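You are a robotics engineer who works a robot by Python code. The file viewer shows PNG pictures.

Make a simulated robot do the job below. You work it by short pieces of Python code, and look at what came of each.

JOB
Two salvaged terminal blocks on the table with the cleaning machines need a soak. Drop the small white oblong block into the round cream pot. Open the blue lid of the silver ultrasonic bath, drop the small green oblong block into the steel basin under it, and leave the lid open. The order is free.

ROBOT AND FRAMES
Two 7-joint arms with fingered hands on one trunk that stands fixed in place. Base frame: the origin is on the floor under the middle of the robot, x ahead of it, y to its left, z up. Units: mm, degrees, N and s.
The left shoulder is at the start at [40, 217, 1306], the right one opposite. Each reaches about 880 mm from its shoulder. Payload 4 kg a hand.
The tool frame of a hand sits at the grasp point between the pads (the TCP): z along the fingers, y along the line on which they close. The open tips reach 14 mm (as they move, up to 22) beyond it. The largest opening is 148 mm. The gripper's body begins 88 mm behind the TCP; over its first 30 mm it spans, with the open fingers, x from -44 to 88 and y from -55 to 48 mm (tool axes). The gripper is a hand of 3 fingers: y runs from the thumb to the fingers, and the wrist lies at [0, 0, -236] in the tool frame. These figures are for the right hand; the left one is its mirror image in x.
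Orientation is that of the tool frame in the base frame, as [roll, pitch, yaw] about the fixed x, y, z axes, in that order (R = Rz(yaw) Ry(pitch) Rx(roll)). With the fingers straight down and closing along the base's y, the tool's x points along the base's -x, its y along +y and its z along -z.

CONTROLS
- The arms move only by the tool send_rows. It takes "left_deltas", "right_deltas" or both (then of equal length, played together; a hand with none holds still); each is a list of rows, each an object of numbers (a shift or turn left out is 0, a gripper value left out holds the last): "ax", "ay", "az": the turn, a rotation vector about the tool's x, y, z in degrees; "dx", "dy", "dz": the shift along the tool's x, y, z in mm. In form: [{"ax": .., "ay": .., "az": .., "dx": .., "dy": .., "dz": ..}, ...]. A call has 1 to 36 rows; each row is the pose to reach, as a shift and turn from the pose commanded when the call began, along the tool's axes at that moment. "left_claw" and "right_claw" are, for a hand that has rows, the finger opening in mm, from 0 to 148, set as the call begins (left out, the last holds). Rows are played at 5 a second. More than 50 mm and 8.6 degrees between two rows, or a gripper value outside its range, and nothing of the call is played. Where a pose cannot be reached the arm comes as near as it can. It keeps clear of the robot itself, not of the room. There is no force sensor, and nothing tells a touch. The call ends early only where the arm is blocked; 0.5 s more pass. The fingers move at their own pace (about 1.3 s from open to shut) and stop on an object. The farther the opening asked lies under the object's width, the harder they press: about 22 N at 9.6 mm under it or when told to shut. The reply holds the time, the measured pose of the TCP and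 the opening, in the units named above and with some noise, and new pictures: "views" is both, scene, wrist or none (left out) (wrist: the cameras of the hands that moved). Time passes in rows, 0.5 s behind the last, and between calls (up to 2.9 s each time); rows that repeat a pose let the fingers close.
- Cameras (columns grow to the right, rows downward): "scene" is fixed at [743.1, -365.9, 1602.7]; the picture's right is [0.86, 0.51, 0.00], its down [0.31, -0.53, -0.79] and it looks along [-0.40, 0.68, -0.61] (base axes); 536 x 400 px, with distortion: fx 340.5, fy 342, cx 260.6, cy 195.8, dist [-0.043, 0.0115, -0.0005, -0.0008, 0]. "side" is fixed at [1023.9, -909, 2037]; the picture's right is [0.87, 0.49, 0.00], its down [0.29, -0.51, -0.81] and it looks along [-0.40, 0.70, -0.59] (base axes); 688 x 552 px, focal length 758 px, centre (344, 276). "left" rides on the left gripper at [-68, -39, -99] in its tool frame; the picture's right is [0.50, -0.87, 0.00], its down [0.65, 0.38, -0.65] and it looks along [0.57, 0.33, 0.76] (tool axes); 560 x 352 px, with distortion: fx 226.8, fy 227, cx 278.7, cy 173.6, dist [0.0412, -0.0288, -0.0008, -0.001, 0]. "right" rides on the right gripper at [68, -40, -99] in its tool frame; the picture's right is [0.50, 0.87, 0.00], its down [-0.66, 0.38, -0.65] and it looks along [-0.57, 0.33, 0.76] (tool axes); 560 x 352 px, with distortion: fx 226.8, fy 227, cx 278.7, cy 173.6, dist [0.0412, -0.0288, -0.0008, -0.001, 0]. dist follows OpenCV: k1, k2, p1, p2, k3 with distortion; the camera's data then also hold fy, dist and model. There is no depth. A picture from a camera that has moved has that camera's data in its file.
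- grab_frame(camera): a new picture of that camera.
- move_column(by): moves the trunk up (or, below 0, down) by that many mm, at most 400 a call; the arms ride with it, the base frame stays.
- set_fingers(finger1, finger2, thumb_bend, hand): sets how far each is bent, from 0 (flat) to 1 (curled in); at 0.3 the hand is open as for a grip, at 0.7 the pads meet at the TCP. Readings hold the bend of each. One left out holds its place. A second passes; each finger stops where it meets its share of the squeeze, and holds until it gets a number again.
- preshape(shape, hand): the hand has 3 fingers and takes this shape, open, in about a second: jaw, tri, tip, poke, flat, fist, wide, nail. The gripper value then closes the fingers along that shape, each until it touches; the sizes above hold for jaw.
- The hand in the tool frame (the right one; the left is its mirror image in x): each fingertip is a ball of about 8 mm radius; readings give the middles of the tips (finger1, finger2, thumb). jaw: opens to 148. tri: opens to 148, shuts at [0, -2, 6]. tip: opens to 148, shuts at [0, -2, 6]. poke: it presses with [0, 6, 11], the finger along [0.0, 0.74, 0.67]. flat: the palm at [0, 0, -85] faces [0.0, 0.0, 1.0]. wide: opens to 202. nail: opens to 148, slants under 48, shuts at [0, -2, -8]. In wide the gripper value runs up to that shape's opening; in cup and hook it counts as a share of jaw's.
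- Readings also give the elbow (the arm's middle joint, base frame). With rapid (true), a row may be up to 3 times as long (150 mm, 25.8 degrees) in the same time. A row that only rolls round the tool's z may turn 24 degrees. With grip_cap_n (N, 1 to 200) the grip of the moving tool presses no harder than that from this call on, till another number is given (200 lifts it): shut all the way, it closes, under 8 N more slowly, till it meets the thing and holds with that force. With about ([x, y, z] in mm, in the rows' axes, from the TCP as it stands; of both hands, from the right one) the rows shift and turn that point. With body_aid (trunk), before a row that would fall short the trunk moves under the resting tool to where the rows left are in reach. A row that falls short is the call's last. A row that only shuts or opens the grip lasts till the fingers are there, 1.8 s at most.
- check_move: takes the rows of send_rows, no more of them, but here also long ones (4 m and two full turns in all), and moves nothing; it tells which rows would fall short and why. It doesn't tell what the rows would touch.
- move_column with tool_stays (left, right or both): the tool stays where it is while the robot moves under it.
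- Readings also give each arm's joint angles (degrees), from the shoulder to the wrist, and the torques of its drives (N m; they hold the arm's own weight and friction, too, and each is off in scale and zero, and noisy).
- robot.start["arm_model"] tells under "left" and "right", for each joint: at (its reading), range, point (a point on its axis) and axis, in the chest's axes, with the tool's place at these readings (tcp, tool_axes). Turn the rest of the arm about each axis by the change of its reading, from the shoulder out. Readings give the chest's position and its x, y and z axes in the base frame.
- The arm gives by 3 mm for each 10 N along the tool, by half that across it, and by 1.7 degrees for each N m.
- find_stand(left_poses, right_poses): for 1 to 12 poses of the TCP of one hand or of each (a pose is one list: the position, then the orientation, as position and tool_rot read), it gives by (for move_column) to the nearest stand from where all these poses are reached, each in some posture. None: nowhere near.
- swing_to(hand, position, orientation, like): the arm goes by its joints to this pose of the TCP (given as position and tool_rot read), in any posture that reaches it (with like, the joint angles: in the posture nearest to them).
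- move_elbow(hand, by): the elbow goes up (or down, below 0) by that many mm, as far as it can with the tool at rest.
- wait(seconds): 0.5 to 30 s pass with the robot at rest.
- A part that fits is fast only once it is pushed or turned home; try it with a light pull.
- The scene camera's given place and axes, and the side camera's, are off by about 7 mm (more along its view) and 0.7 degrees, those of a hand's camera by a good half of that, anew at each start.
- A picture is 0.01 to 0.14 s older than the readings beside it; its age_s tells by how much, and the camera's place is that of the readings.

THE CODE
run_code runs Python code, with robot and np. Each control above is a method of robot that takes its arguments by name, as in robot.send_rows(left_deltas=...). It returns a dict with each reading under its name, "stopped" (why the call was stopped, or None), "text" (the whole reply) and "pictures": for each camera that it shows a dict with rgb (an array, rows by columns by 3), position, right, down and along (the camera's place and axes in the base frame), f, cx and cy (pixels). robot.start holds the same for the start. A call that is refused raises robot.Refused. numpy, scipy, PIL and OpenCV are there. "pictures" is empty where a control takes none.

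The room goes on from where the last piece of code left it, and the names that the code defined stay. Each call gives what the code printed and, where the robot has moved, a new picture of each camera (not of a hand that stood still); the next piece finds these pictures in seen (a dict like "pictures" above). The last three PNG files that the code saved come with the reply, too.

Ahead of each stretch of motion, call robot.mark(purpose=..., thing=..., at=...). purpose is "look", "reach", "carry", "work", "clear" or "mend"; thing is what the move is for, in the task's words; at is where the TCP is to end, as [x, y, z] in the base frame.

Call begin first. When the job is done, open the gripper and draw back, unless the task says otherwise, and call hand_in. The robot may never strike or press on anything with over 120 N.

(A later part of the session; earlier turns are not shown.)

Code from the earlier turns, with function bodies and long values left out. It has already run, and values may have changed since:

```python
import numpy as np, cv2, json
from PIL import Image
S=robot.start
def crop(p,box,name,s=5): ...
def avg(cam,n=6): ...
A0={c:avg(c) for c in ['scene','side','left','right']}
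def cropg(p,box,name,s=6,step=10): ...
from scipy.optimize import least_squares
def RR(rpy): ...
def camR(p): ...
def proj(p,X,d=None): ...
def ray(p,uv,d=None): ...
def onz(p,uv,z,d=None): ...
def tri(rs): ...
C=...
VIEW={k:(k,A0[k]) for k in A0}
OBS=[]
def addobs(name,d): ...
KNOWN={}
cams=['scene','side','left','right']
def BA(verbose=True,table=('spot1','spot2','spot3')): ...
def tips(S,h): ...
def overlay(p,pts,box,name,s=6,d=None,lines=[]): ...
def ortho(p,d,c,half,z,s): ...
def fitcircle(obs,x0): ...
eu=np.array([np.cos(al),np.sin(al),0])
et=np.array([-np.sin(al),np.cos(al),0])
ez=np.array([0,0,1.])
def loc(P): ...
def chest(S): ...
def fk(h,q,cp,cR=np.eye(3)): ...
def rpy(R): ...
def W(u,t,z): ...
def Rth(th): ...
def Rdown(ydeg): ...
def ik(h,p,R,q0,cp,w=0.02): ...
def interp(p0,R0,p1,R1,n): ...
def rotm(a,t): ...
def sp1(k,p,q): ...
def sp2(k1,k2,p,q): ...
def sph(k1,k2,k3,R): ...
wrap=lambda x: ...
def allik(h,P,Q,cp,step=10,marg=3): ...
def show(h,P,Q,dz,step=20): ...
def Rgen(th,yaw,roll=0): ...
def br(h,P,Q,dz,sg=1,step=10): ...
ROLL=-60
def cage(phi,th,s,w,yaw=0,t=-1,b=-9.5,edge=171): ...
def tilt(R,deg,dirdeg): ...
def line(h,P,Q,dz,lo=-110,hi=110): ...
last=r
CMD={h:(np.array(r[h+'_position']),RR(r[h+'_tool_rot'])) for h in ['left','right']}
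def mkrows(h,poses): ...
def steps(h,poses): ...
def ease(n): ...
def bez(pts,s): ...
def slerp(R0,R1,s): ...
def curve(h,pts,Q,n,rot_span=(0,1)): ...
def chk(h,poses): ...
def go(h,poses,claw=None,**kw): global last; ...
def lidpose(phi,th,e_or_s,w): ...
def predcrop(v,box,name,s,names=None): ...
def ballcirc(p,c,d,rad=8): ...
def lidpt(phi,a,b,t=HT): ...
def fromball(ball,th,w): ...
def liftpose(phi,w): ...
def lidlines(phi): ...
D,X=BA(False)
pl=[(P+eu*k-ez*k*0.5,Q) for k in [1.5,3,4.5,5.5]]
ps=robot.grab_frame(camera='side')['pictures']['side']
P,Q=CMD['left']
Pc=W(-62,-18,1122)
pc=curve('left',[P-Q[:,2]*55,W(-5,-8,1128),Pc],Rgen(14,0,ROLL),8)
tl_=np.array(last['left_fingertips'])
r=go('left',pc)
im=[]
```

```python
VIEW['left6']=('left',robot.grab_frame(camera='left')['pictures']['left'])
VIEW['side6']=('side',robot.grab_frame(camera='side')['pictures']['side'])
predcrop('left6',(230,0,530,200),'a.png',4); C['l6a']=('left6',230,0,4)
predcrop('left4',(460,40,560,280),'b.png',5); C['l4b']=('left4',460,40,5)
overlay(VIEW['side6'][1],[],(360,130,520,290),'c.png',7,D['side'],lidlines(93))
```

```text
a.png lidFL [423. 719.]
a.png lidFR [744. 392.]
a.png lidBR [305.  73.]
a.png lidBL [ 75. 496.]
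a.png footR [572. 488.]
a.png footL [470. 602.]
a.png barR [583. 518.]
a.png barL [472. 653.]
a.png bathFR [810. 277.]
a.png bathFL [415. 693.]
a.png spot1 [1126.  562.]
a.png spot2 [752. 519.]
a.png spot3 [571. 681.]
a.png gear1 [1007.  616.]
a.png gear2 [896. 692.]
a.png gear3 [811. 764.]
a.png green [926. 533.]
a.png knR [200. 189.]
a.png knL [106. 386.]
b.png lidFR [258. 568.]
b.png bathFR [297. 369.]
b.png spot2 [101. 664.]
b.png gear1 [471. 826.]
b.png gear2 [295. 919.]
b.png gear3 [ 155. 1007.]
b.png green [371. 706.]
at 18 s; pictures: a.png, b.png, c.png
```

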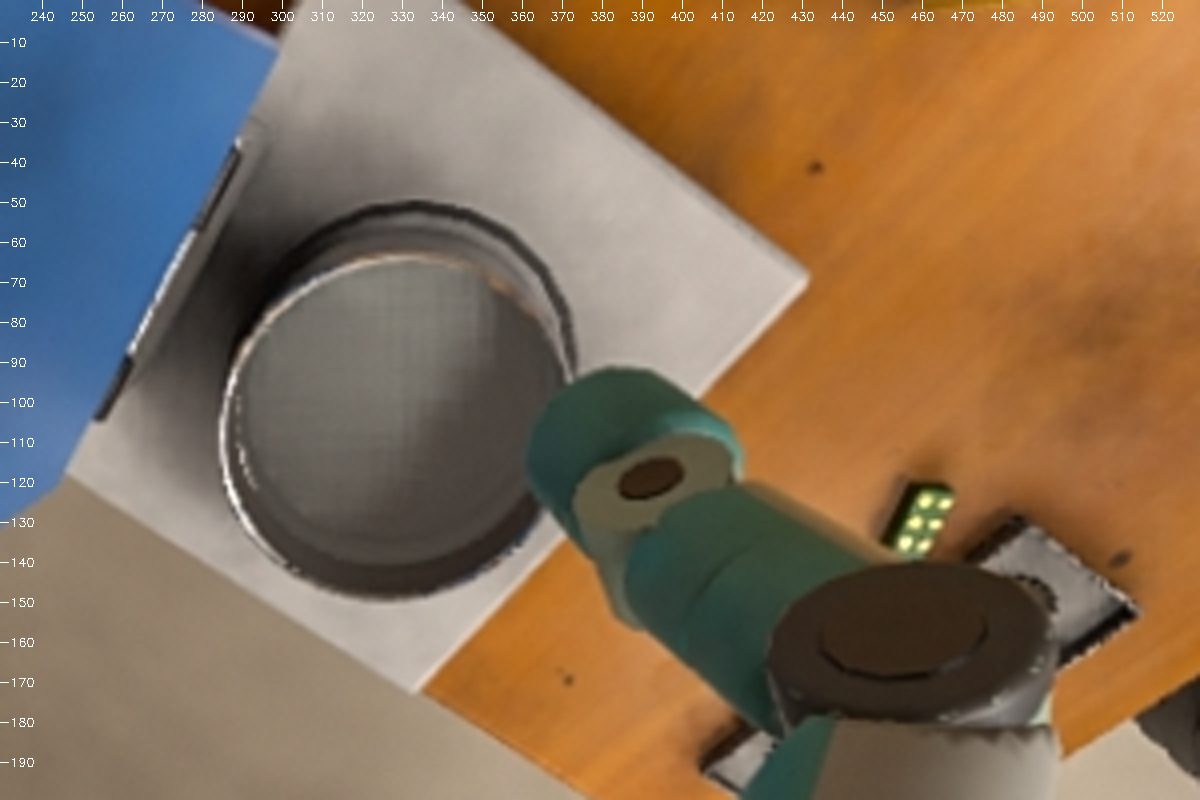

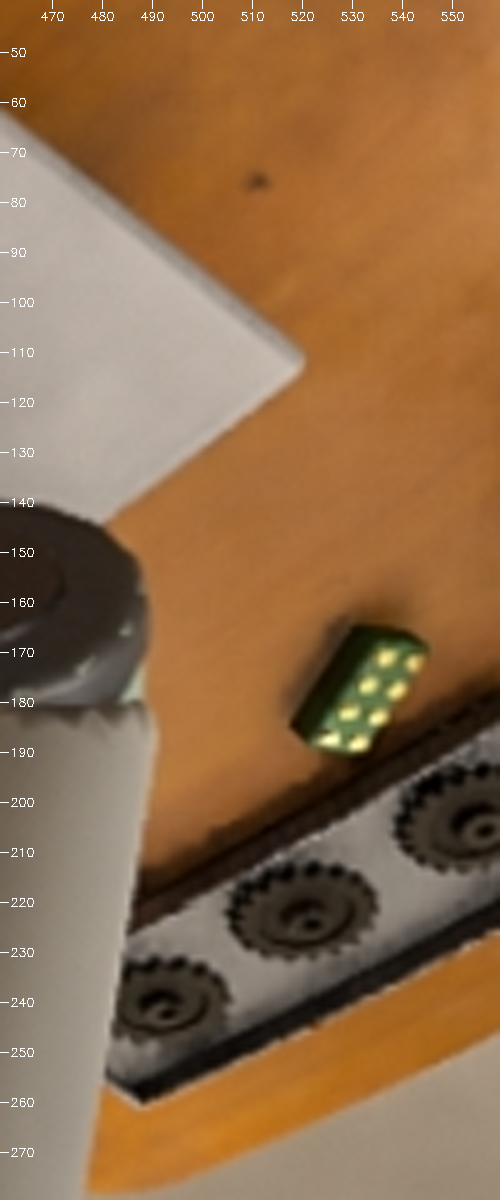

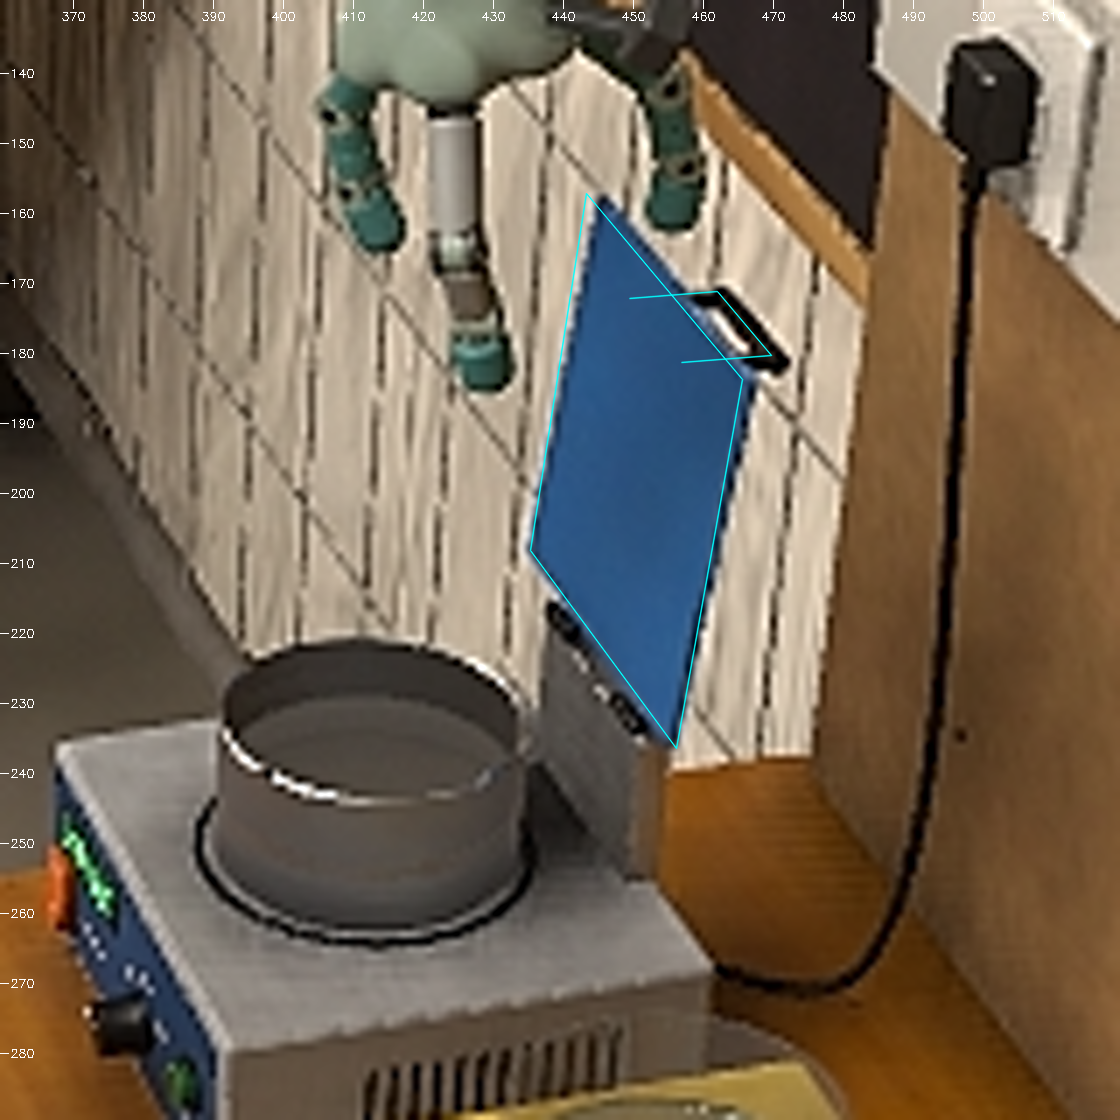

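```python
for n,uv in dict(bathFR=(805,277),bathFL=(415,690),spot1=(1120,558),spot3=(569,680),green=(921,533),knR=(217,186),knL=(113,388)).items(): addobs(n,{'l6a':uv})
for n,uv in dict(bathFR=(300,364),gear2=(303,910),green=(373,702)).items(): addobs(n,{'l4b':uv})
addobs('spot4',{'l6a':(815,167),'l4b':(258,181),'l1a':(1093,135),'lA':(1100,157),'sA':(155,954)})
addobs('gear2',{'l2b':(434,862)})
OBS[:]=[o for o in OBS if not (o[0] in ('barR','barL','footR','footL') and o[1] in ('left2','left3'))]
DV={}
def BA(verbose=True,table=('spot1','spot2','spot3','spot4'),sp=0.6,sr=0.12):
    global DV
    names=sorted({o[0] for o in OBS if o[0] not in KNOWN},key=lambda n:[o[0] for o in OBS].index(n))
    X0=[tri([ray(VIEW[v][1],uv) for n,v,uv in OBS if n==m]) for m in names]
    hv=sorted({o[1] for o in OBS if VIEW[o[1]][0] in('left','right')}); n0=24+6*len(hv)
    sig={'scene':[4,4,7,.45,.45,.45],'side':[4,4,7,.45,.45,.45],'left':[2.5,2.5,3.5,.3,.3,.3],'right':[2.5,2.5,3.5,.3,.3,.3]}
    byv={}
    for n,v,uv in OBS: byv.setdefault(v,[]).append((n,uv))
    def un(x):
        D={c:x[6*i:6*i+6] for i,c in enumerate(cams)}; dv={v:D[VIEW[v][0]].copy() for v in VIEW}
        for i,v in enumerate(hv): dv[v]=dv[v]+x[24+6*i:30+6*i]
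        return D,dv,dict(zip(names,x[n0:].reshape(-1,3)))
    def f(x):
        D,dv,X=un(x); X.update(KNOWN)
        r=[D[c]/sig[c] for c in cams]+[(x[24:n0].reshape(-1,6)/[sp,sp,sp,sr,sr,sr]).ravel()]
        for v,l in byv.items():
            r.append(((proj(VIEW[v][1],[X[n] for n,_ in l],dv[v])-np.array([u for _,u in l]))/0.5).ravel())
        zs=np.array([X[t][2] for t in table]); r.append((zs-zs.mean())/0.3)
        for c in ['left','right']:   # fingers look symmetric: near pair (depth 100) centred at 277.5, far finger (depth 175) at 279
            d=D[c]; r.append(np.array([(226.8*(-d[0]/100-np.radians(d[4]))+1.2)/1.5,(226.8*(-d[0]/175-np.radians(d[4]))-0.3)/1.0]))
        return np.concatenate(r)
    s=least_squares(f,np.r_[np.zeros(n0),np.ravel(X0)],loss='soft_l1')
    D,DV,X=un(s.x); cov=np.linalg.inv(s.jac.T@s.jac); sd=dict(zip(names,np.sqrt(np.diag(cov))[n0:].reshape(-1,3)))
    if verbose:
        for c in cams: print(c,D[c].round(2))
        for v in hv: print(v,(DV[v]-D[VIEW[v][0]]).round(2))
        for n in verbose if isinstance(verbose,list) else names:
            print(n,X[n].round(1),sd[n].round(1),[round(float(np.linalg.norm(proj(VIEW[v][1],X[n],DV[v])[0]-uv)),1) for m,v,uv in OBS if m==n])
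    return D,X
D,X=BA(['green','white','spot1','spot3','spot4','lidFR','lidFL','bathFR','sq3','gear2'])
C['s6']=('side',360,130,7)
bas=fitcircle({'l6a':[(400,257),(225,440),(385,597),(270,308),(275,555),(500,555),(510,290)],'s6':[(360,640),(222,715),(375,802),(525,725),(270,772),(470,660),(260,662),(480,780)]},[340,703,920,55]); print(bas,loc(bas[0][:3]))
Image.fromarray(np.hstack([ortho(VIEW[k][1],DV[k],X['green'],45,X['green'][2],7) for k in ['left1','left2']])).save('b.png')
```

```text
scene [ 3.22  1.1   4.78  0.12  0.33 -0.08]
side [ 4.02 -1.93  3.6  -0.02  0.28 -0.33]
left [ 0.01  0.36 -8.67  0.35 -0.    0.48]
right [ 0.86  1.68  4.53 -0.1  -0.3  -0.05]
left [-0.19  0.02 -0.14  0.02 -0.01 -0.  ]
left1 [-0.08 -0.08  0.16  0.01  0.05  0.02]
left2 [-0.74 -0.07  0.2   0.15 -0.06 -0.07]
left3 [ 1.02  0.1  -0.05 -0.08 -0.05  0.03]
left4 [-0.05  0.09  0.11 -0.06 -0.03  0.02]
left6 [ 0.07 -0.04 -0.43  0.04  0.1   0.04]
right [-0.05 -0.06  0.09  0.03 -0.06 -0.  ]
right1 [ 0.06  0.14 -0.01 -0.05  0.02 -0.  ]
green [215.3 478.9 781.4] [1.7 1.6 2.5] [0.6, 0.4, 0.0, 0.4, 0.2, 0.5, 0.4, 0.6]
white [577.4  61.4 781.7] [1.8 1.7 2.7] [0.0, 0.3, 0.1, 0.3]
spot1 [183.  392.1 769.9] [1.8 1.6 2.4] [0.1, 0.3, 0.1, 0.0, 0.2, 0.2]
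spot3 [145.8 630.  769.9] [1.9 1.8 2.4] [0.1, 0.1, 0.2, 0.3, 0.1, 0.2, 0.3, 0.2]
spot4 [376.7 529.7 769.9] [1.6 1.6 2.4] [0.3, 0.3, 0.3, 0.1, 30.0]
lidFR [342.5 592.9 930.6] [1.5 1.4 2.1] [0.6, 0.4, 0.9, 1.2, 0.5]
lidFL [235.7 698.3 928.8] [1.8 2.  2.3] [0.3, 0.3, 0.9, 0.3, 0.7]
bathFR [354.8 556.4 856.8] [1.5 1.5 2. ] [0.4, 0.6, 0.2, 0.3, 0.3, 0.6, 0.4, 0.1]
sq3 [509.3  85.9 773.4] [1.7 1.6 2.6] [0.1, 0.1, 0.2, 0.1]
gear2 [125.3 476.2 776.3] [1.9 1.6 2.6] [0.1, 0.1, 0.3, 0.2, 0.2, 0.6, 0.4]
(array([343.55606348, 698.90765692, 921.42435634,  58.09648803]), np.float64(0.8260241794590776)) [-95.80491183  -5.92598978 921.42435634]
at 18 s; pictures: b.png
```

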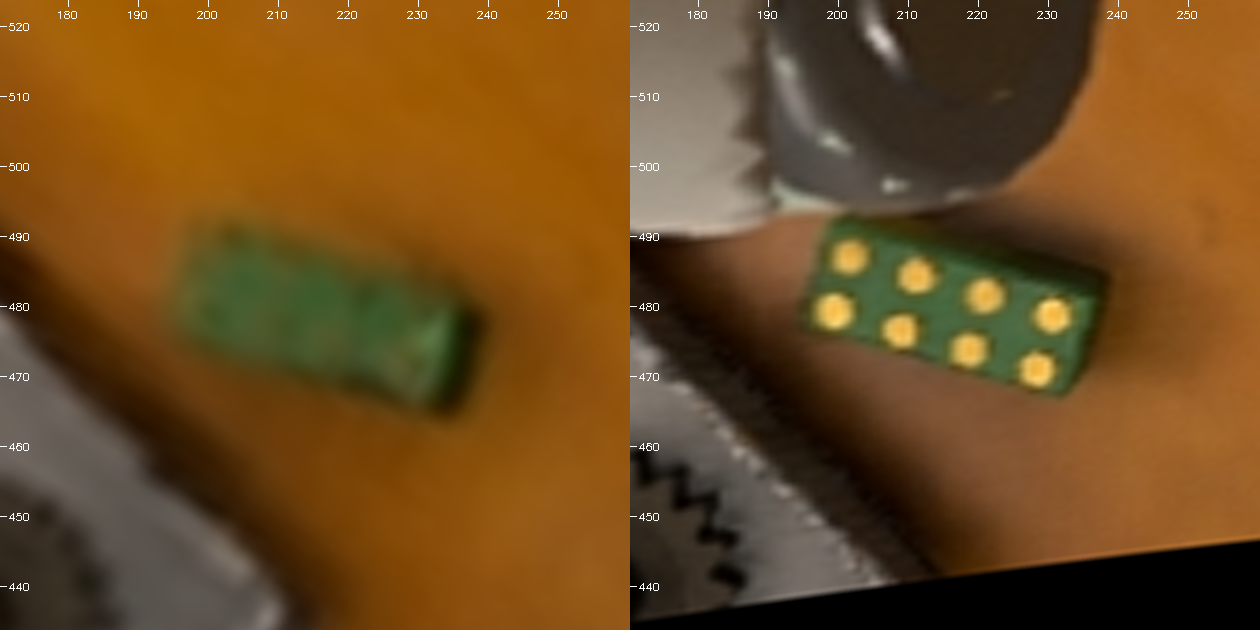

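```python
OBS[:]=[o for o in OBS if not (o[0]=='spot4' and o[1]=='side')]
DUM=dict(position=np.zeros(3),right=[1,0,0],down=[0,1,0],along=[0,0,1],f=226.8,fy=227.,cx=278.7,cy=173.6,dist=A0['left']['dist'])
FING={'left':[(121.0,104.3),(433.8,99.8),(279,228)],'right':[(107.3,90.8),(447.8,90.5),(279,227.3)]}
def BA(verbose=True,table=('spot1','spot2','spot3','spot4'),sp=0.6,sr=0.12):
    global DV
    names=sorted({o[0] for o in OBS if o[0] not in KNOWN},key=lambda n:[o[0] for o in OBS].index(n))
    X0=[tri([ray(VIEW[v][1],uv) for n,v,uv in OBS if n==m]) for m in names]
    hv=sorted({o[1] for o in OBS if VIEW[o[1]][0] in('left','right')}); n0=24+6*len(hv)+4
    sig={'scene':[4,4,7,.45,.45,.45],'side':[4,4,7,.45,.45,.45],'left':[2.5,2.5,4.5,.3,.3,.3],'right':[2.5,2.5,4.5,.3,.3,.3]}
    byv={}
    for n,v,uv in OBS: byv.setdefault(v,[]).append((n,uv))
    def un(x):
        D={c:x[6*i:6*i+6] for i,c in enumerate(cams)}; dv={v:D[VIEW[v][0]].copy() for v in VIEW}
        for i,v in enumerate(hv): dv[v]=dv[v]+x[24+6*i:30+6*i]
        return D,dv,dict(zip(names,x[n0:].reshape(-1,3)))
    def f(x):
        D,dv,X=un(x); X.update(KNOWN)
        r=[D[c]/sig[c] for c in cams]+[(x[24:n0-4].reshape(-1,6)/[sp,sp,sp,sr,sr,sr]).ravel()]
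        for v,l in byv.items():
            r.append(((proj(VIEW[v][1],[X[n] for n,_ in l],dv[v])-np.array([u for _,u in l]))/0.5).ravel())
        zs=np.array([X[t][2] for t in table]); r.append((zs-zs.mean())/0.3)
        g=x[n0-4:n0]; r.append(g/[3,6,6,10]); g=g+[64.8,-30,86,42]
        for c in ['left','right']:
            r.append(((proj(DUM,[[-g[0],g[1],g[2]],[g[0],g[1],g[2]],[0,g[3],175]],D[c])-np.array(FING[c]))/1.3).ravel())
        return np.concatenate(r)
    s=least_squares(f,np.r_[np.zeros(n0),np.ravel(X0)],loss='soft_l1')
    D,DV,X=un(s.x); cov=np.linalg.inv(s.jac.T@s.jac); sd=dict(zip(names,np.sqrt(np.diag(cov))[n0:].reshape(-1,3)))
    if verbose:
        for c in cams: print(c,D[c].round(2))
        print('finger',s.x[n0-4:n0].round(1))
        for v in hv: print(v,(DV[v]-D[VIEW[v][0]]).round(2))
        for n in verbose if isinstance(verbose,list) else names:
            print(n,X[n].round(1),sd[n].round(1),[round(float(np.linalg.norm(proj(VIEW[v][1],X[n],DV[v])[0]-uv)),1) for m,v,uv in OBS if m==n])
    return D,X
D,X=BA(['green','white','spot1','lidFR','sq3'])
Qg=Rdown(74.2); G=X['green'].copy()
Pg=np.array([G[0],G[1],816.])+Qg[:,1]*6.3
P,Q=CMD['left']
pg=curve('left',[P-eu*130-et*25,Pg+[0,0,170],Pg],Qg,17,(0,0.85))
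for a,b in pg: print(loc(a).round(0),end=' ')
chk('left',pg+[(Pg-[0,0,33],Qg)])
```

```text
scene [ 3.66  0.82  3.73  0.08  0.26 -0.03]
side [ 5.58 -2.58  1.96 -0.06  0.2  -0.28]
left [ 0.12  0.99 -6.13  0.38 -0.04  0.55]
right [ 1.39  2.2   1.77  0.   -0.44 -0.12]
finger [-0.   0.8  3.2  1.1]
left [-0.19  0.05 -0.23  0.01 -0.01 -0.  ]
left1 [-0.02 -0.08  0.07  0.01  0.07  0.02]
left2 [-0.65 -0.01  0.17  0.12 -0.05 -0.06]
left3 [ 1.17  0.17 -0.05 -0.09 -0.05  0.03]
left4 [-0.12 -0.02  0.1  -0.04 -0.04 -0.01]
left6 [-0.02 -0.13 -0.53  0.06  0.07  0.03]
right [ 0.13  0.06  0.38  0.03 -0.05 -0.02]
right1 [ 0.05  0.12  0.   -0.05  0.02 -0.01]
green [213.4 479.9 779. ] [1.3 1.4 2.1] [0.5, 0.4, 0.0, 0.5, 0.2, 0.5, 0.3, 0.6]
white [577.1  59.9 781.8] [1.5 1.4 2.3] [0.1, 0.3, 0.1, 0.3]
spot1 [180.9 393.  767.2] [1.4 1.4 2. ] [0.1, 0.3, 0.1, 0.1, 0.2, 0.2]
lidFR [341.  593.9 928.7] [1.1 1.1 1.8] [0.6, 0.4, 0.9, 1.2, 0.5]
sq3 [508.8  84.6 773.2] [1.4 1.3 2.3] [0.0, 0.1, 0.1, 0.1]
[ -71.  -20. 1122.] [ -86.  -23. 1120.] [-107.  -26. 1117.] [-131.  -31. 1110.] [-158.  -35. 1099.] [-187.  -40. 1083.] [-217.  -45. 1062.] [-244.  -49. 1037.] [-269.  -53. 1009.] [-291.  -56.  978.] [-308.  -59.  946.] [-321.  -61.  915.] [-329.  -62.  887.] [-334.  -63.  861.] [-337.  -63.  841.] [-338.  -63.  826.] [-338.  -63.  816.] max step [38.2  3.4]
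left hand would fall short: row 5, 6, 7, 8, 9, 10, 11, 12 (row 5: joint 1, 5 at its end (1 is at the shoulder); short by 16.0 mm and 1.0 degrees; another posture of the arm reaches the last pose; with body_aid the robot looks for a place from which the rows are in reach)
left fingertips at the last pose, as now bent (base frame): [[274.0, 500.0, 778.0], [173.0, 529.0, 778.0], [198.0, 427.0, 778.0]]
at 18 s; pictures: scene, side
```

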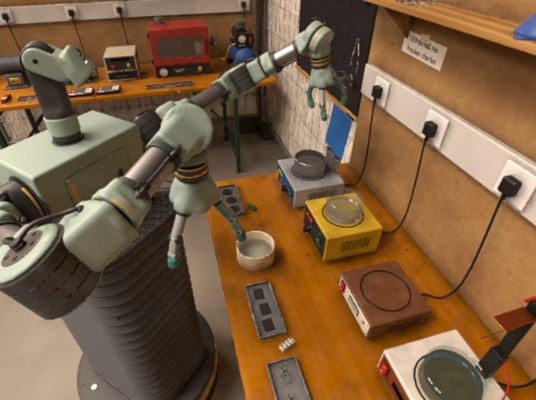

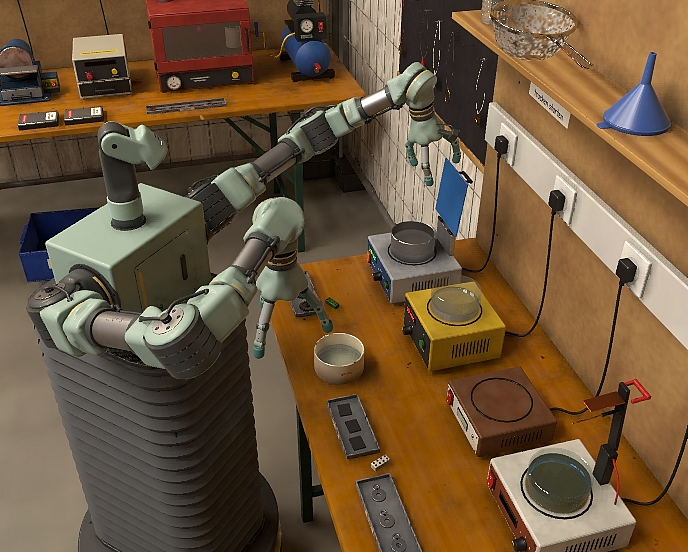

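```python
G=X['green'].copy(); Pg=np.array([G[0],G[1],815.])+Qg[:,1]*6.3
cands={}
for nm,(c1,c2,span) in dict(a=(W(-130,-30,1060),W(-335,-63,960),(0.2,0.9)),b=(W(-115,-25,1010),W(-338,-63,990),(0.3,0.9)),c=(W(-130,-10,1040),W(-338,-30,950),(0.1,0.9))).items():
    pg=curve('left',[c1,c2,Pg],Qg,16,span); cands[nm]=pg
    print(nm,[loc(a).round(0)[[0,2]].tolist() for a,b in pg])
    chk('left',pg+[(Pg-[0,0,33],Qg)])
```

```text
a [[-69.0, 1116.0], [-82.0, 1106.0], [-99.0, 1093.0], [-120.0, 1078.0], [-145.0, 1060.0], [-173.0, 1040.0], [-202.0, 1018.0], [-232.0, 993.0], [-259.0, 968.0], [-284.0, 941.0], [-305.0, 913.0], [-320.0, 886.0], [-330.0, 861.0], [-335.0, 841.0], [-337.0, 825.0], [-338.0, 815.0]]
max step [38.1  4.4]
every row is in reach
left fingertips at the last pose, as now bent (base frame): [[274.0, 500.0, 777.0], [173.0, 529.0, 777.0], [198.0, 427.0, 777.0]]
b [[-67.0, 1113.0], [-75.0, 1100.0], [-89.0, 1083.0], [-109.0, 1065.0], [-134.0, 1047.0], [-163.0, 1028.0], [-194.0, 1008.0], [-226.0, 988.0], [-257.0, 965.0], [-285.0, 941.0], [-307.0, 914.0], [-323.0, 887.0], [-332.0, 862.0], [-336.0, 841.0], [-338.0, 825.0], [-338.0, 815.0]]
max step [38.5  5.1]
every row is in reach
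left fingertips at the last pose, as now bent (base frame): [[274.0, 500.0, 777.0], [173.0, 529.0, 777.0], [198.0, 427.0, 777.0]]
c [[-68.0, 1115.0], [-80.0, 1103.0], [-96.0, 1089.0], [-116.0, 1072.0], [-141.0, 1053.0], [-168.0, 1032.0], [-198.0, 1010.0], [-227.0, 987.0], [-256.0, 962.0], [-282.0, 936.0], [-303.0, 910.0], [-320.0, 884.0], [-330.0, 860.0], [-335.0, 840.0], [-337.0, 825.0], [-338.0, 815.0]]
max step [38.1  3.8]
every row is in reach
left fingertips at the last pose, as now bent (base frame): [[274.0, 500.0, 777.0], [173.0, 529.0, 777.0], [198.0, 427.0, 777.0]]
at 18 s; pictures: scene, side
```

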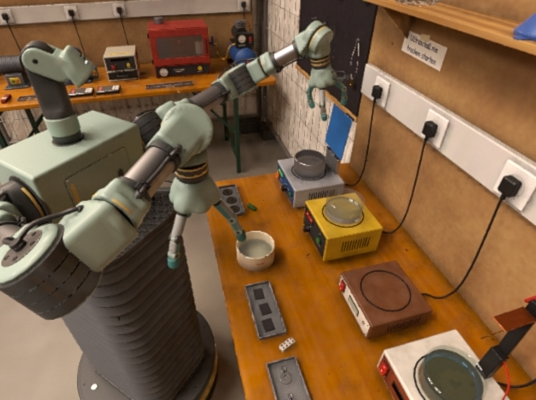

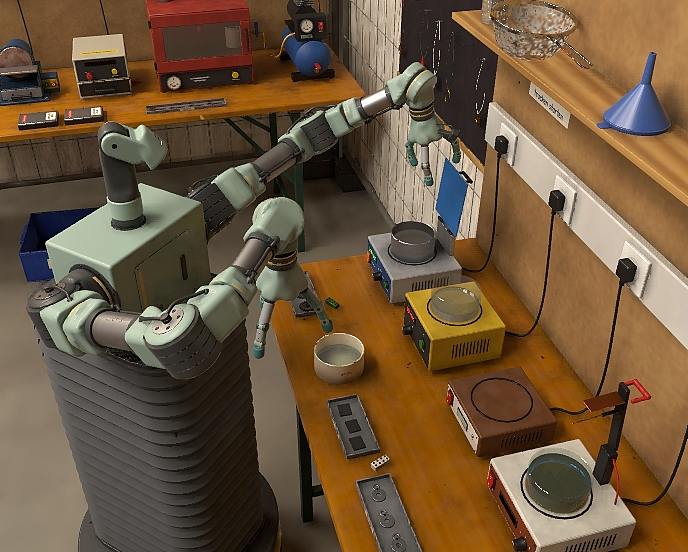

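```python
robot.mark(purpose='reach',thing='small green oblong block',at=(Pg-[0,0,33]).round(0).tolist())
r=go('left',cands['a'],claw=36)
```

```text
t: 22.5
left_position: [215.4, 485.4, 817.1]
left_tool_rot: [179.7, -0.2, 164.0]
left_width: 36.9
left_shape: jaw
left_bend: [0.6, 0.61, 0.6]
left_fingertips: [[-22.2, 12.4, 6.0], [22.5, 13.1, 5.4], [-0.1, -25.9, 6.3]]
left_joint angles: [110.6, 110.2, -125.9, 130.7, -136.9, 98.9, -112.4]
left_joint torques: [0.8, -6.07, 6.79, 1.02, 0.08, -0.17, 0.06]
left_elbow: [-47.7, 563.5, 1100.0]
left joints allow a turn about the tool's z of: [70.0, -310.0]
trunk travel left (down, up): [-326.0, 180.0]
chest position: [3.2, 2.6, 1152.9]
chest axes: [[1.0, 0.0, -0.0028], [0.0, 1.0, -0.0021], [0.0028, 0.0021, 1.0]]
err [ 0.3 -0.6  2.1] [ 0.34  0.11 -0.2 ]
at 22 s; pictures: scene, left, side
```

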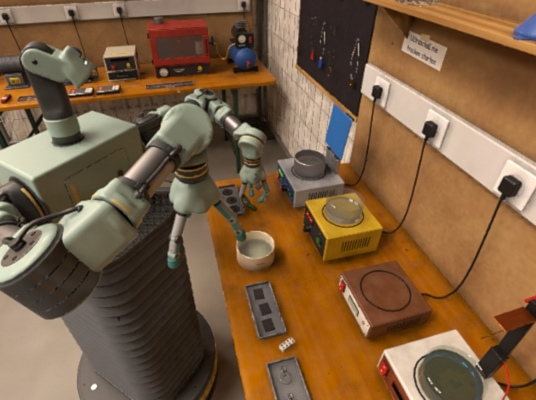

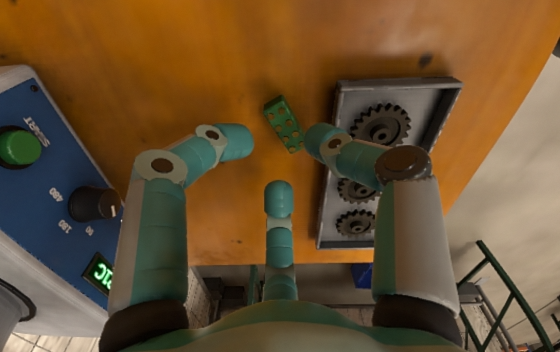

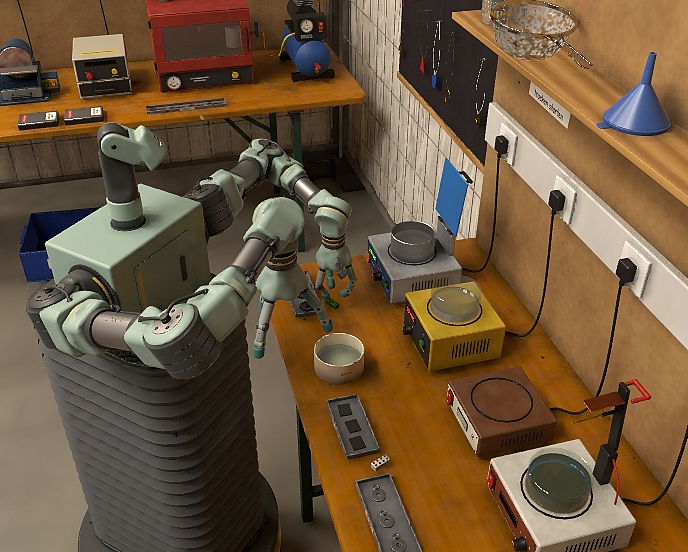

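```python
g=robot.grab_frame(camera='left'); VIEW['left7']=('left',g['pictures']['left']); print(g['text'][:400])
predcrop('left7',(190,60,370,230),'a.png',7); C['l7a']=('left7',190,60,7)
predcrop('left7',(310,40,480,260),'b.png',5); C['l7b']=('left7',310,40,5)
ps=robot.grab_frame(camera='side')['pictures']['side']
overlay(ps,tips(last,'left'),(295,240,385,330),'c.png',11,D['side'])
```

```text
taken
a.png lidBL [331. 948.]
a.png spot2 [224. 705.]
a.png gear2 [1195.  866.]
a.png gear3 [1158. 1132.]
a.png green [685. 469.]
b.png spot1 [559.  95.]
b.png gear1 [339. 445.]
b.png gear2 [253. 719.]
b.png gear3 [227. 909.]
at 22 s; pictures: a.png, b.png, c.png
```

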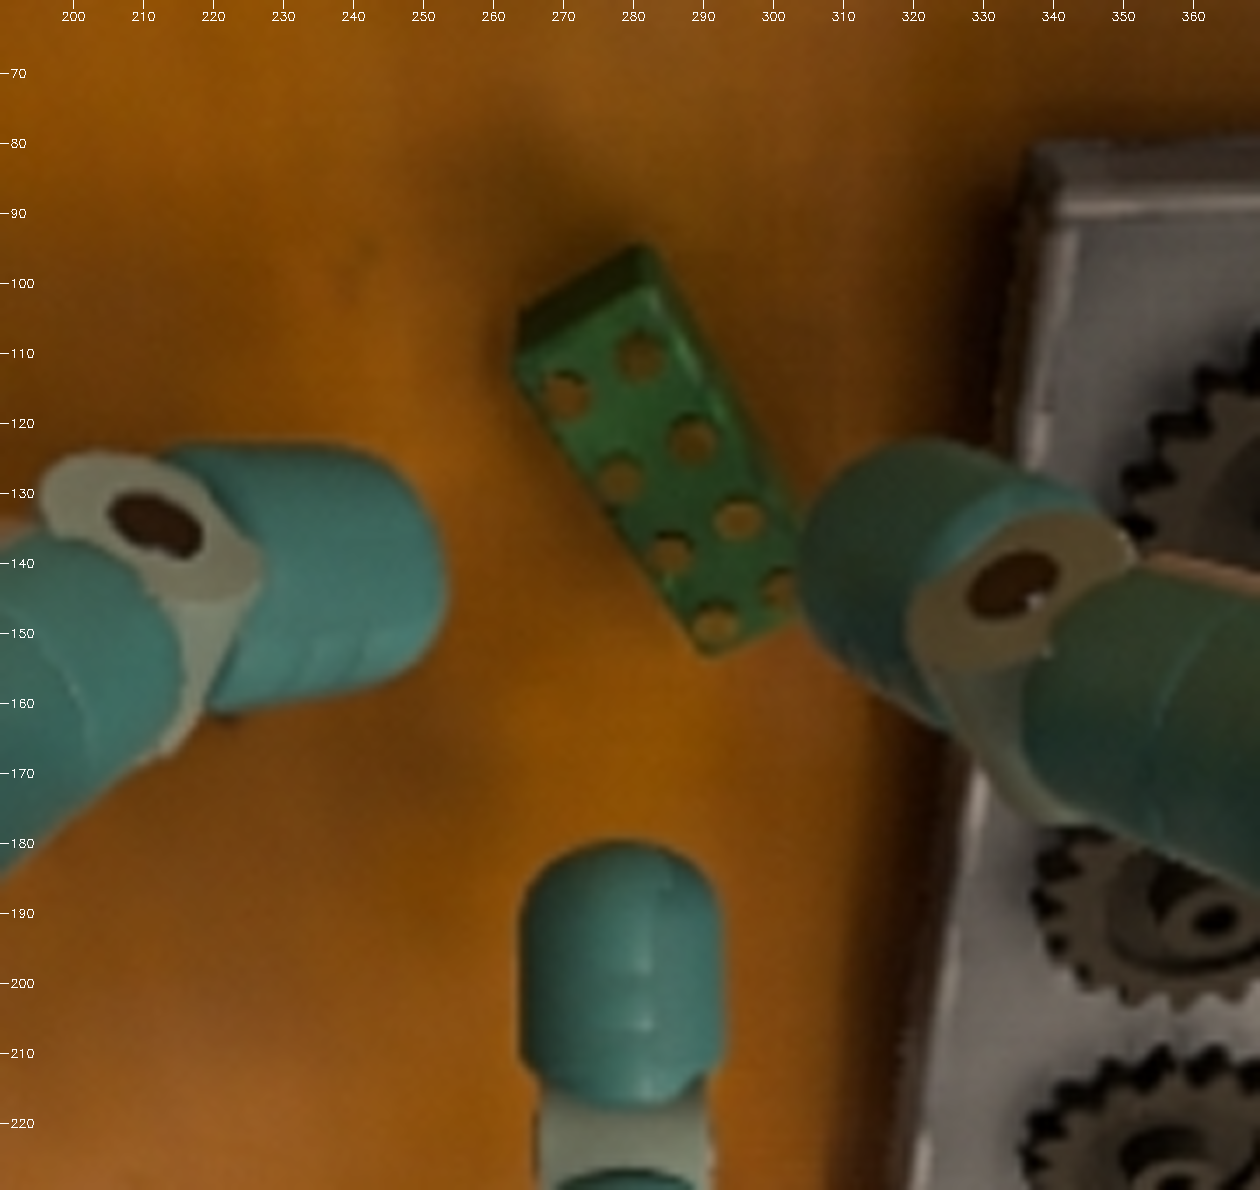

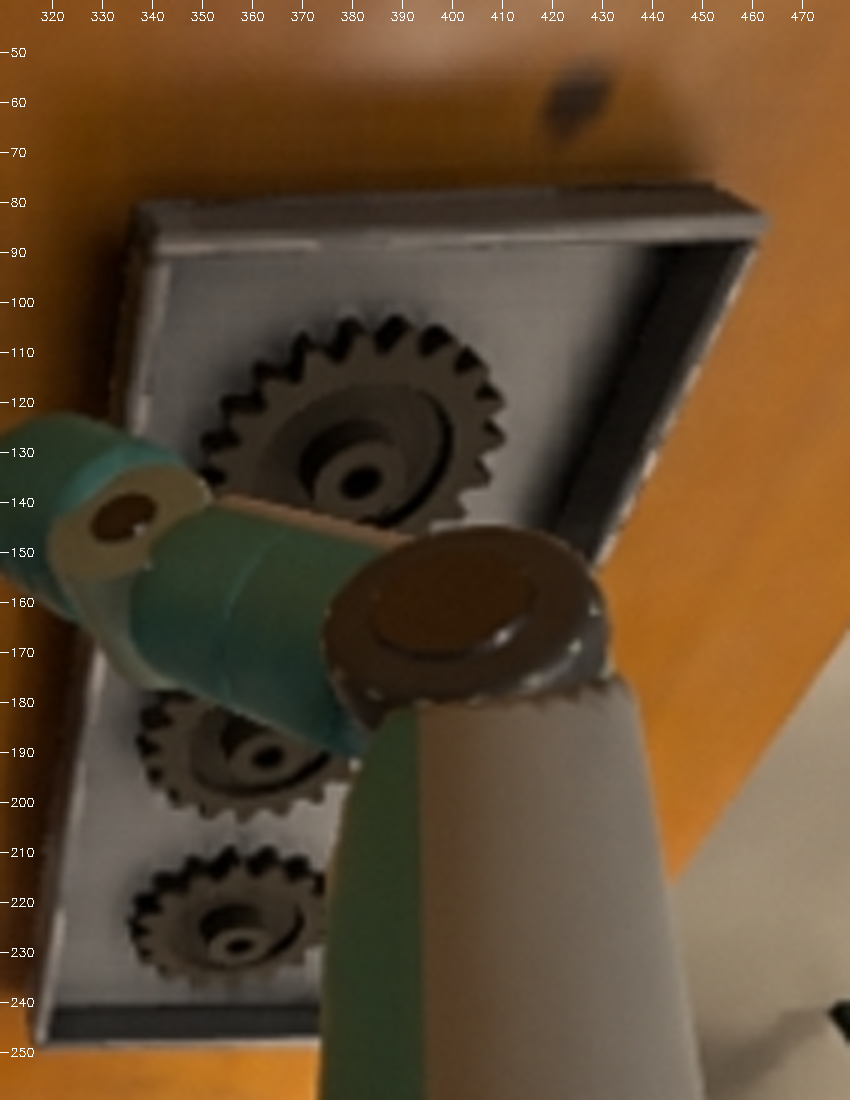

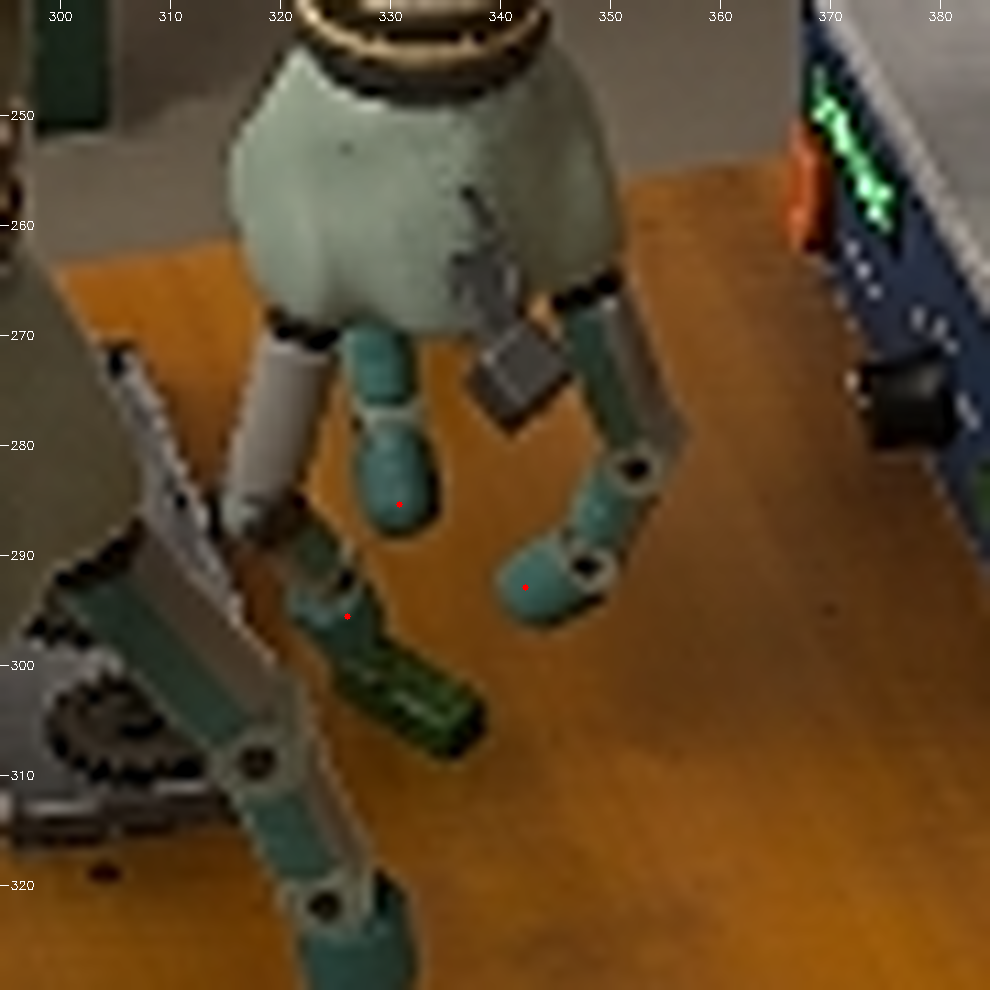

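```python
OBS[:]=[o for o in OBS if not (o[0]=='green' and o[1] in('left2','left4','left6'))]
scr7=dict(a1=(563,395),a2=(620,476),a3=(671,553),a4=(714,622),b1=(640,355),b2=(692,440),b3=(738,519))
scr2=dict(a1=(508,239),a2=(475,304),a3=(441,369),a4=(410,429),b1=(578,251),b2=(543,317),b3=(509,383),b4=(476,443))
scr4=dict(a1=(386,657),a2=(368,685),a3=(349,712),a4=(330,738),b1=(413,663),b2=(396,690),b3=(378,717),b4=(358,743))
for k in scr7: addobs('g'+k,{'l7a':scr7[k],'l2b':scr2[k],'l4b':scr4[k]})
addobs('spot1',{'l7b':(577,100)})
addobs('hub1',{'l7b':(360,482),'l2b':(812,685),'l1b':(789,377),'l4b':(485,830)})
addobs('hub2',{'l7b':(269,757),'l2b':(435,883),'l1b':(723,572),'l4b':(310,922)})
addobs('hub3',{'l7b':(238,945),'l1b':(690,750),'l4b':(167,1012)})
OBS[:]=[o for o in OBS if not (o[0]=='gear2' and o[1] in('left2','left4'))]
D,X=BA(['green','spot1','hub1','hub2','hub3','white']+['g'+k for k in scr7])
p,d=VIEW['left7'][1],DV['left7']
def px(k,U,V): v,a,b,s=C[k]; return (a+U/s-.5,b+V/s-.5)
ZT=X['spot1'][2]
def height(k,bot,top,z0):
    v=C[k][0]; B=onz(VIEW[v][1],px(k,*bot),z0,DV[v]); hs=np.arange(0,25,.1)
    e=[np.linalg.norm(proj(VIEW[v][1],B+[0,0,h],DV[v])[0]-px(k,*top)) for h in hs]; return B.round(1),hs[np.argmin(e)].round(1),min(e).round(1)
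print(height('l7a',(648,241),(655,290),ZT),height('l7a',(518,316),(514,358),ZT))
print('tray',height('l7b',(138,200),(152,238),ZT),height('l7b',(714,183),(768,218),ZT))
print('tray rim',[onz(p,px('l7b',*q),ZT+10,d).round(1) for q in [(152,238),(128,410),(88,700),(35,1040)]])
print('block top',[onz(p,px('l7a',*q),ZT+11,d).round(1) for q in [(655,290),(514,358),(706,658)]])
tp=tips(last,'left'); print(tp.round(1))
overlay(p,tp,(190,60,370,230),'a.png',6,d,[ballcirc(p,c,d) for c in tp])
```

```text
scene [3.65 1.47 3.97 0.13 0.24 0.05]
side [ 5.91 -1.43  2.66 -0.01  0.18 -0.19]
left [-0.22  0.63 -6.77  0.27  0.06  0.62]
right [ 1.4   2.17  1.28  0.05 -0.45 -0.07]
finger [0.2 0.5 3.  1.1]
left [-0.27  0.02 -0.26  0.03 -0.03 -0.01]
left1 [-0.09 -0.03  0.08 -0.01  0.05  0.02]
left2 [-0.63 -0.01 -0.09  0.08 -0.03 -0.07]
left3 [ 1.42  0.4  -0.24 -0.12 -0.04  0.03]
left4 [-0.12  0.06  0.02 -0.07 -0.01  0.04]
left6 [ 0.02 -0.12 -0.54  0.05  0.1   0.05]
left7 [-0.1  -0.42  0.76  0.06 -0.04 -0.05]
right [ 0.15  0.11  0.45  0.04 -0.05 -0.01]
right1 [ 0.07  0.12  0.   -0.04  0.03 -0.01]
green [213.4 479.8 778.8] [1.4 1.8 2.6] [0.2, 0.2, 0.2, 0.2, 0.2]
spot1 [180.6 392.2 769. ] [1.2 1.2 1.8] [0.0, 0.2, 0.3, 0.2, 0.2, 0.1, 0.1]
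hub1 [161.4 437.8 782.2] [1.3 1.2 2.1] [0.2, 0.3, 0.2, 0.1]
hub2 [122.7 477.5 781.9] [1.3 1.2 2.1] [0.3, 0.1, 0.4, 0.4]
hub3 [ 80.5 512.2 782.4] [1.6 1.3 2.1] [0.1, 0.4, 0.1]
white [576.2  59.6 782.2] [1.3 1.4 2.3] [0.1, 0.3, 0.1, 0.3]
ga1 [229.9 480.3 784. ] [1.1 1.2 2. ] [0.2, 0.3, 0.1]
ga2 [220.2 482.8 783.9] [1.1 1.2 2. ] [0.0, 0.1, 0.1]
ga3 [210.4 485.7 783.8] [1.1 1.2 2. ] [0.0, 0.1, 0.1]
ga4 [201.1 488.5 783.9] [1.1 1.2 2. ] [0.1, 0.2, 0.1]
gb1 [227.4 472.5 783.6] [1.1 1.2 2. ] [0.0, 0.1, 0.3]
gb2 [217.9 475.2 783.9] [1.1 1.2 2. ] [0.1, 0.1, 0.0]
gb3 [208.4 478.1 784.3] [1.1 1.2 2. ] [0.1, 0.2, 0.1]
(array([230.1, 468.3, 769. ]), np.float64(11.6), np.float64(0.7)) (array([234.4, 482.8, 769. ]), np.float64(9.5), np.float64(0.1))
tray (array([210.5, 436.7, 769. ]), np.float64(12.4), np.float64(1.4)) (array([157.6, 384.2, 769. ]), np.float64(11.8), np.float64(0.7))
tray rim [array([209.6, 437.6, 779. ]), array([192.6, 454.1, 779. ]), array([153.5, 492.2, 779. ]), array([ 78.8, 567.3, 779. ])]
block top [array([229.6, 468.2, 780. ]), array([234.7, 482.2, 780. ]), array([196.4, 494.2, 780. ])]
[[240.1 491.2 811.1]
 [197.4 504.2 811.8]
 [208.3 460.5 810.7]]
at 22 s; pictures: a.png
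```

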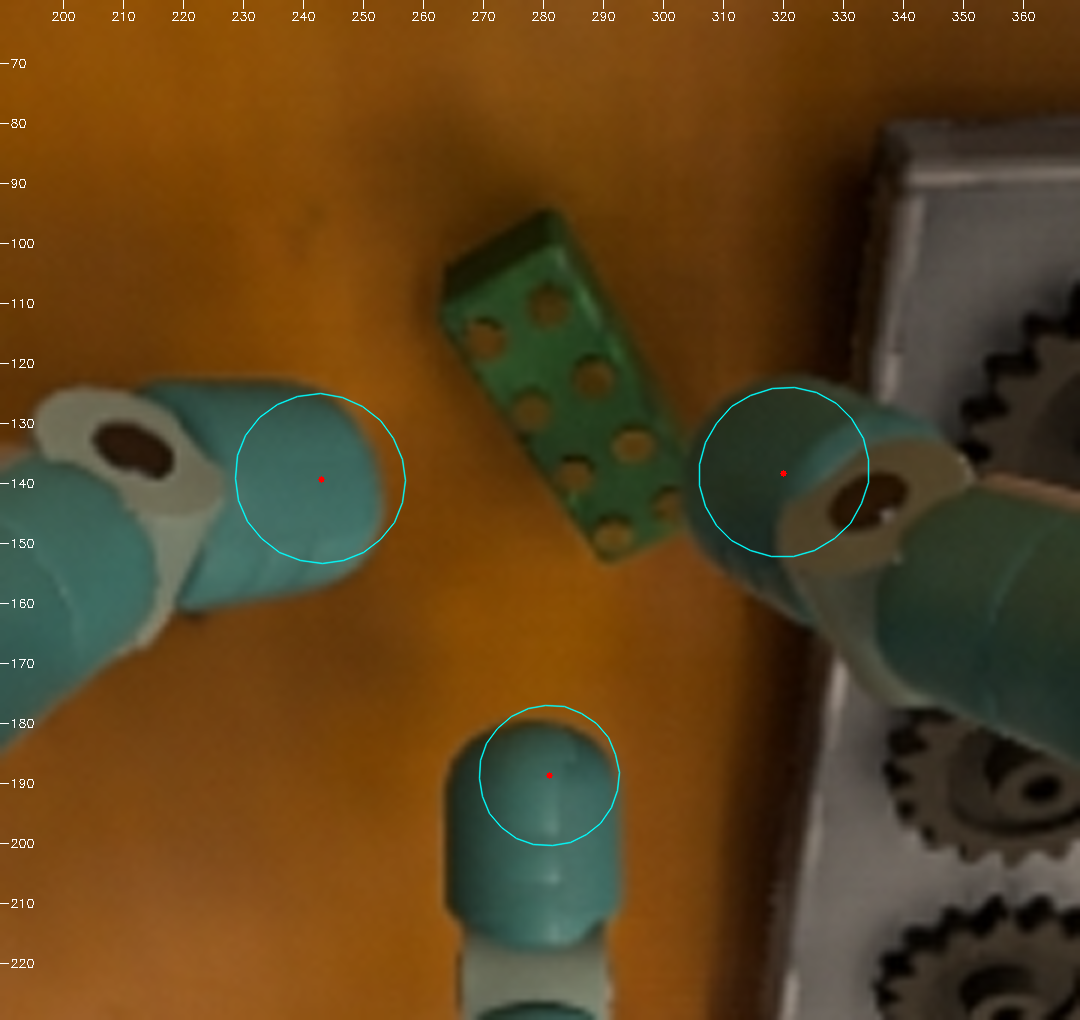

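```python
MOUNT={}
for h in ['left','right']:
    R=RR(S[h+'_tool_rot']); p=S['pictures'][h]
    MOUNT[h]=(R.T@(np.array(p['position'])-S[h+'_position']),camR(p)@R)
    print(h,MOUNT[h][0].round(2))
def toolof(h,p):
    R=MOUNT[h][1].T@camR(p); R=R.T
    return np.array(p['position'])-R@MOUNT[h][0],R
p=VIEW['left7'][1]
Pt,Rt=toolof('left',p); print(Pt.round(1),rpy(Rt).round(2),last['left_position'],last['left_tool_rot'],'cmd',CMD['left'][0].round(1))
print('reply cam',last['pictures'].keys(), seen['left']['position'] if 'left' in seen else None, p['position'])
tp=Pt+np.array(last['left_fingertips'])@Rt.T
overlay(p,tp,(190,60,370,230),'a.png',6,D['left'],[ballcirc(p,c,D['left']) for c in tp])
for z in [782.5,784,785.5]:
    pts={k:onz(p,px('l7a',*v),z,D['left']) for k,v in scr7.items()}
    c=np.mean([pts[k] for k in ['a2','a3','b2','b3']],0); a=pts['a1']-pts['a4']
    print(z,'centre',c.round(1),'in tool',(Rt.T@(c-Pt)).round(1),'pitch',np.linalg.norm(a)/3,'dir',np.degrees(np.arctan2(a[1],a[0])))
rim=[onz(p,px('l7b',*q),781,D['left']) for q in [(150,238),(125,410),(86,700),(33,1040)]]
print([(Rt.T@(q-Pt)).round(1) for q in rim])
```

```text
left [-68.89 -40.11 -98.66]
right [ 69.01 -39.02 -99.68]
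[215.8 486.9 819.8] [ 1.7987e+02 -1.3000e-01  1.6408e+02] [215.4, 485.4, 817.1] [179.7, -0.2, 164.0] cmd [215.1 486.  815. ]
reply cam dict_keys([]) [271.2 429.2 918.2] [271.2 429.2 918.2]
782.5 centre [213.1 481.2 782.5] in tool [ 1.  -6.4 37.3] pitch 10.161060927678724 dir -15.895238487388937
784 centre [213.7 480.6 784. ] in tool [ 0.2 -6.8 35.8] pitch 10.053134496478966 dir -15.895238487388973
785.5 centre [214.4 480.  785.5] in tool [-0.6 -7.1 34.3] pitch 9.945208065279227 dir -15.895238487388976
[array([ -8.1, -49.2,  38.7]), array([ 12.5, -37.9,  38.7]), array([ 60.3, -12.2,  38.9]), array([152.3,  39.4,  39.2])]
at 22 s; pictures: a.png
```

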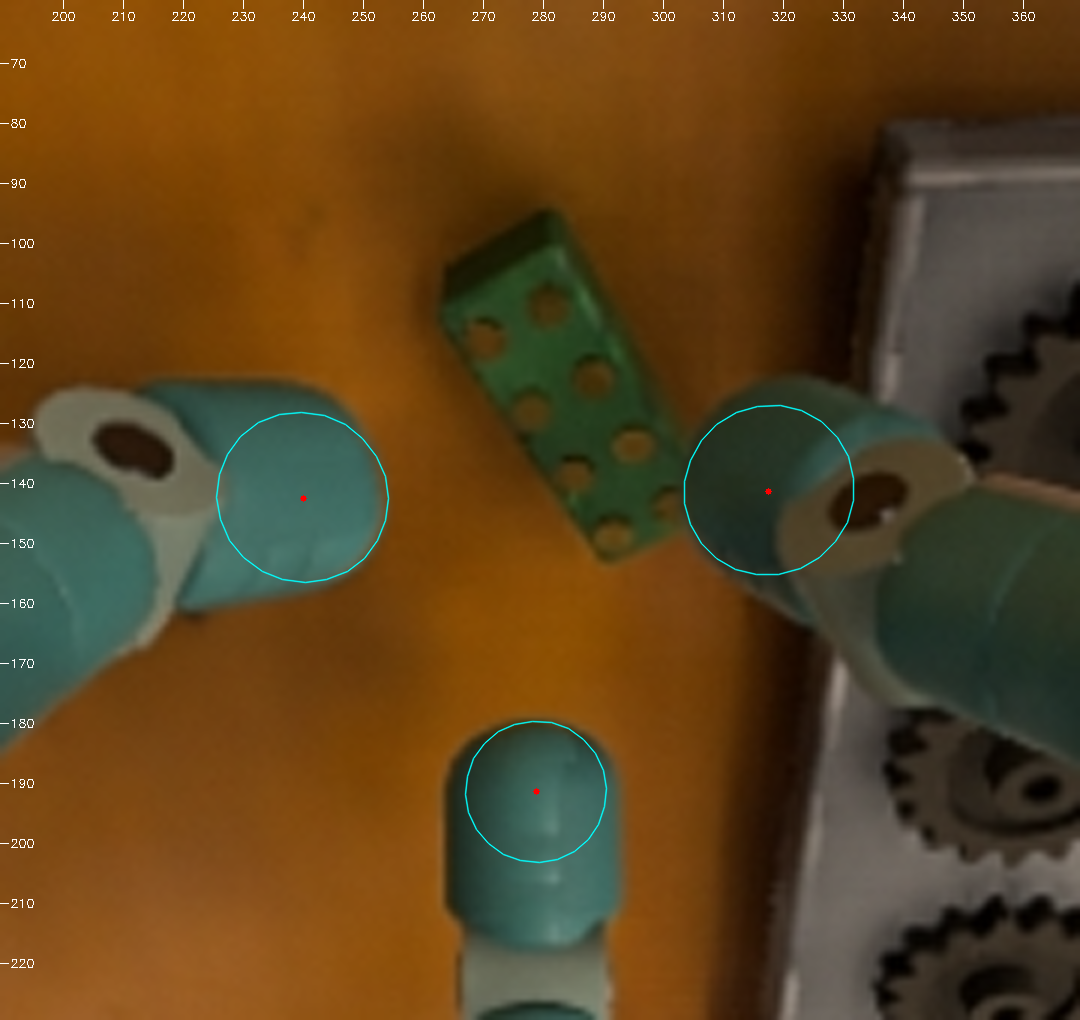

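```python
MOUNT['left']=(np.array([-68.3,-39.4,-98.9]),MOUNT['left'][1]); MOUNT['right']=(np.array([68.4,-39.5,-99.2]),MOUNT['right'][1])
Pt,Rt=toolof('left',VIEW['left7'][1]); print(Pt)
P,Q=CMD['left']
delta=Q[:,1]*0.8-Q[:,0]*0.8+np.array([0,0,784.0-Pt[2]])
pd=[(P+delta*np.array([min(1,2*s),min(1,2*s),s]),Q) for s in [0.15,0.42,0.68,0.86,0.96,1.0]]
r=go('left',pd)
```

```text
[216.17473124 486.09364325 819.54001238]
t: 24.2
left_position: [216.1, 486.0, 784.2]
left_tool_rot: [179.6, 0.2, 163.9]
left_width: 37.2
left_shape: jaw
left_bend: [0.61, 0.61, 0.6]
left_fingertips: [[-22.2, 12.4, 6.0], [22.5, 13.1, 5.4], [0.5, -24.8, 4.8]]
left_joint angles: [102.3, 106.2, -128.5, 127.9, -134.7, 84.7, -104.3]
left_joint torques: [-0.8, -3.64, 4.11, 0.95, 0.06, -0.24, 0.18]
left_elbow: [-33.9, 572.7, 1119.8]
left joints allow a turn about the tool's z of: [70.0, -310.0]
trunk travel left (down, up): [-326.0, 180.0]
chest position: [2.6, 1.2, 1153.3]
chest axes: [[1.0, 0.0001, -0.0023], [-0.0001, 1.0, -0.0013], [0.0023, 0.0013, 1.0]]
err [-0.  -0.6  4.7] [ 0.33 -0.3  -0.3 ]
at 24 s; pictures: scene, left, side
```

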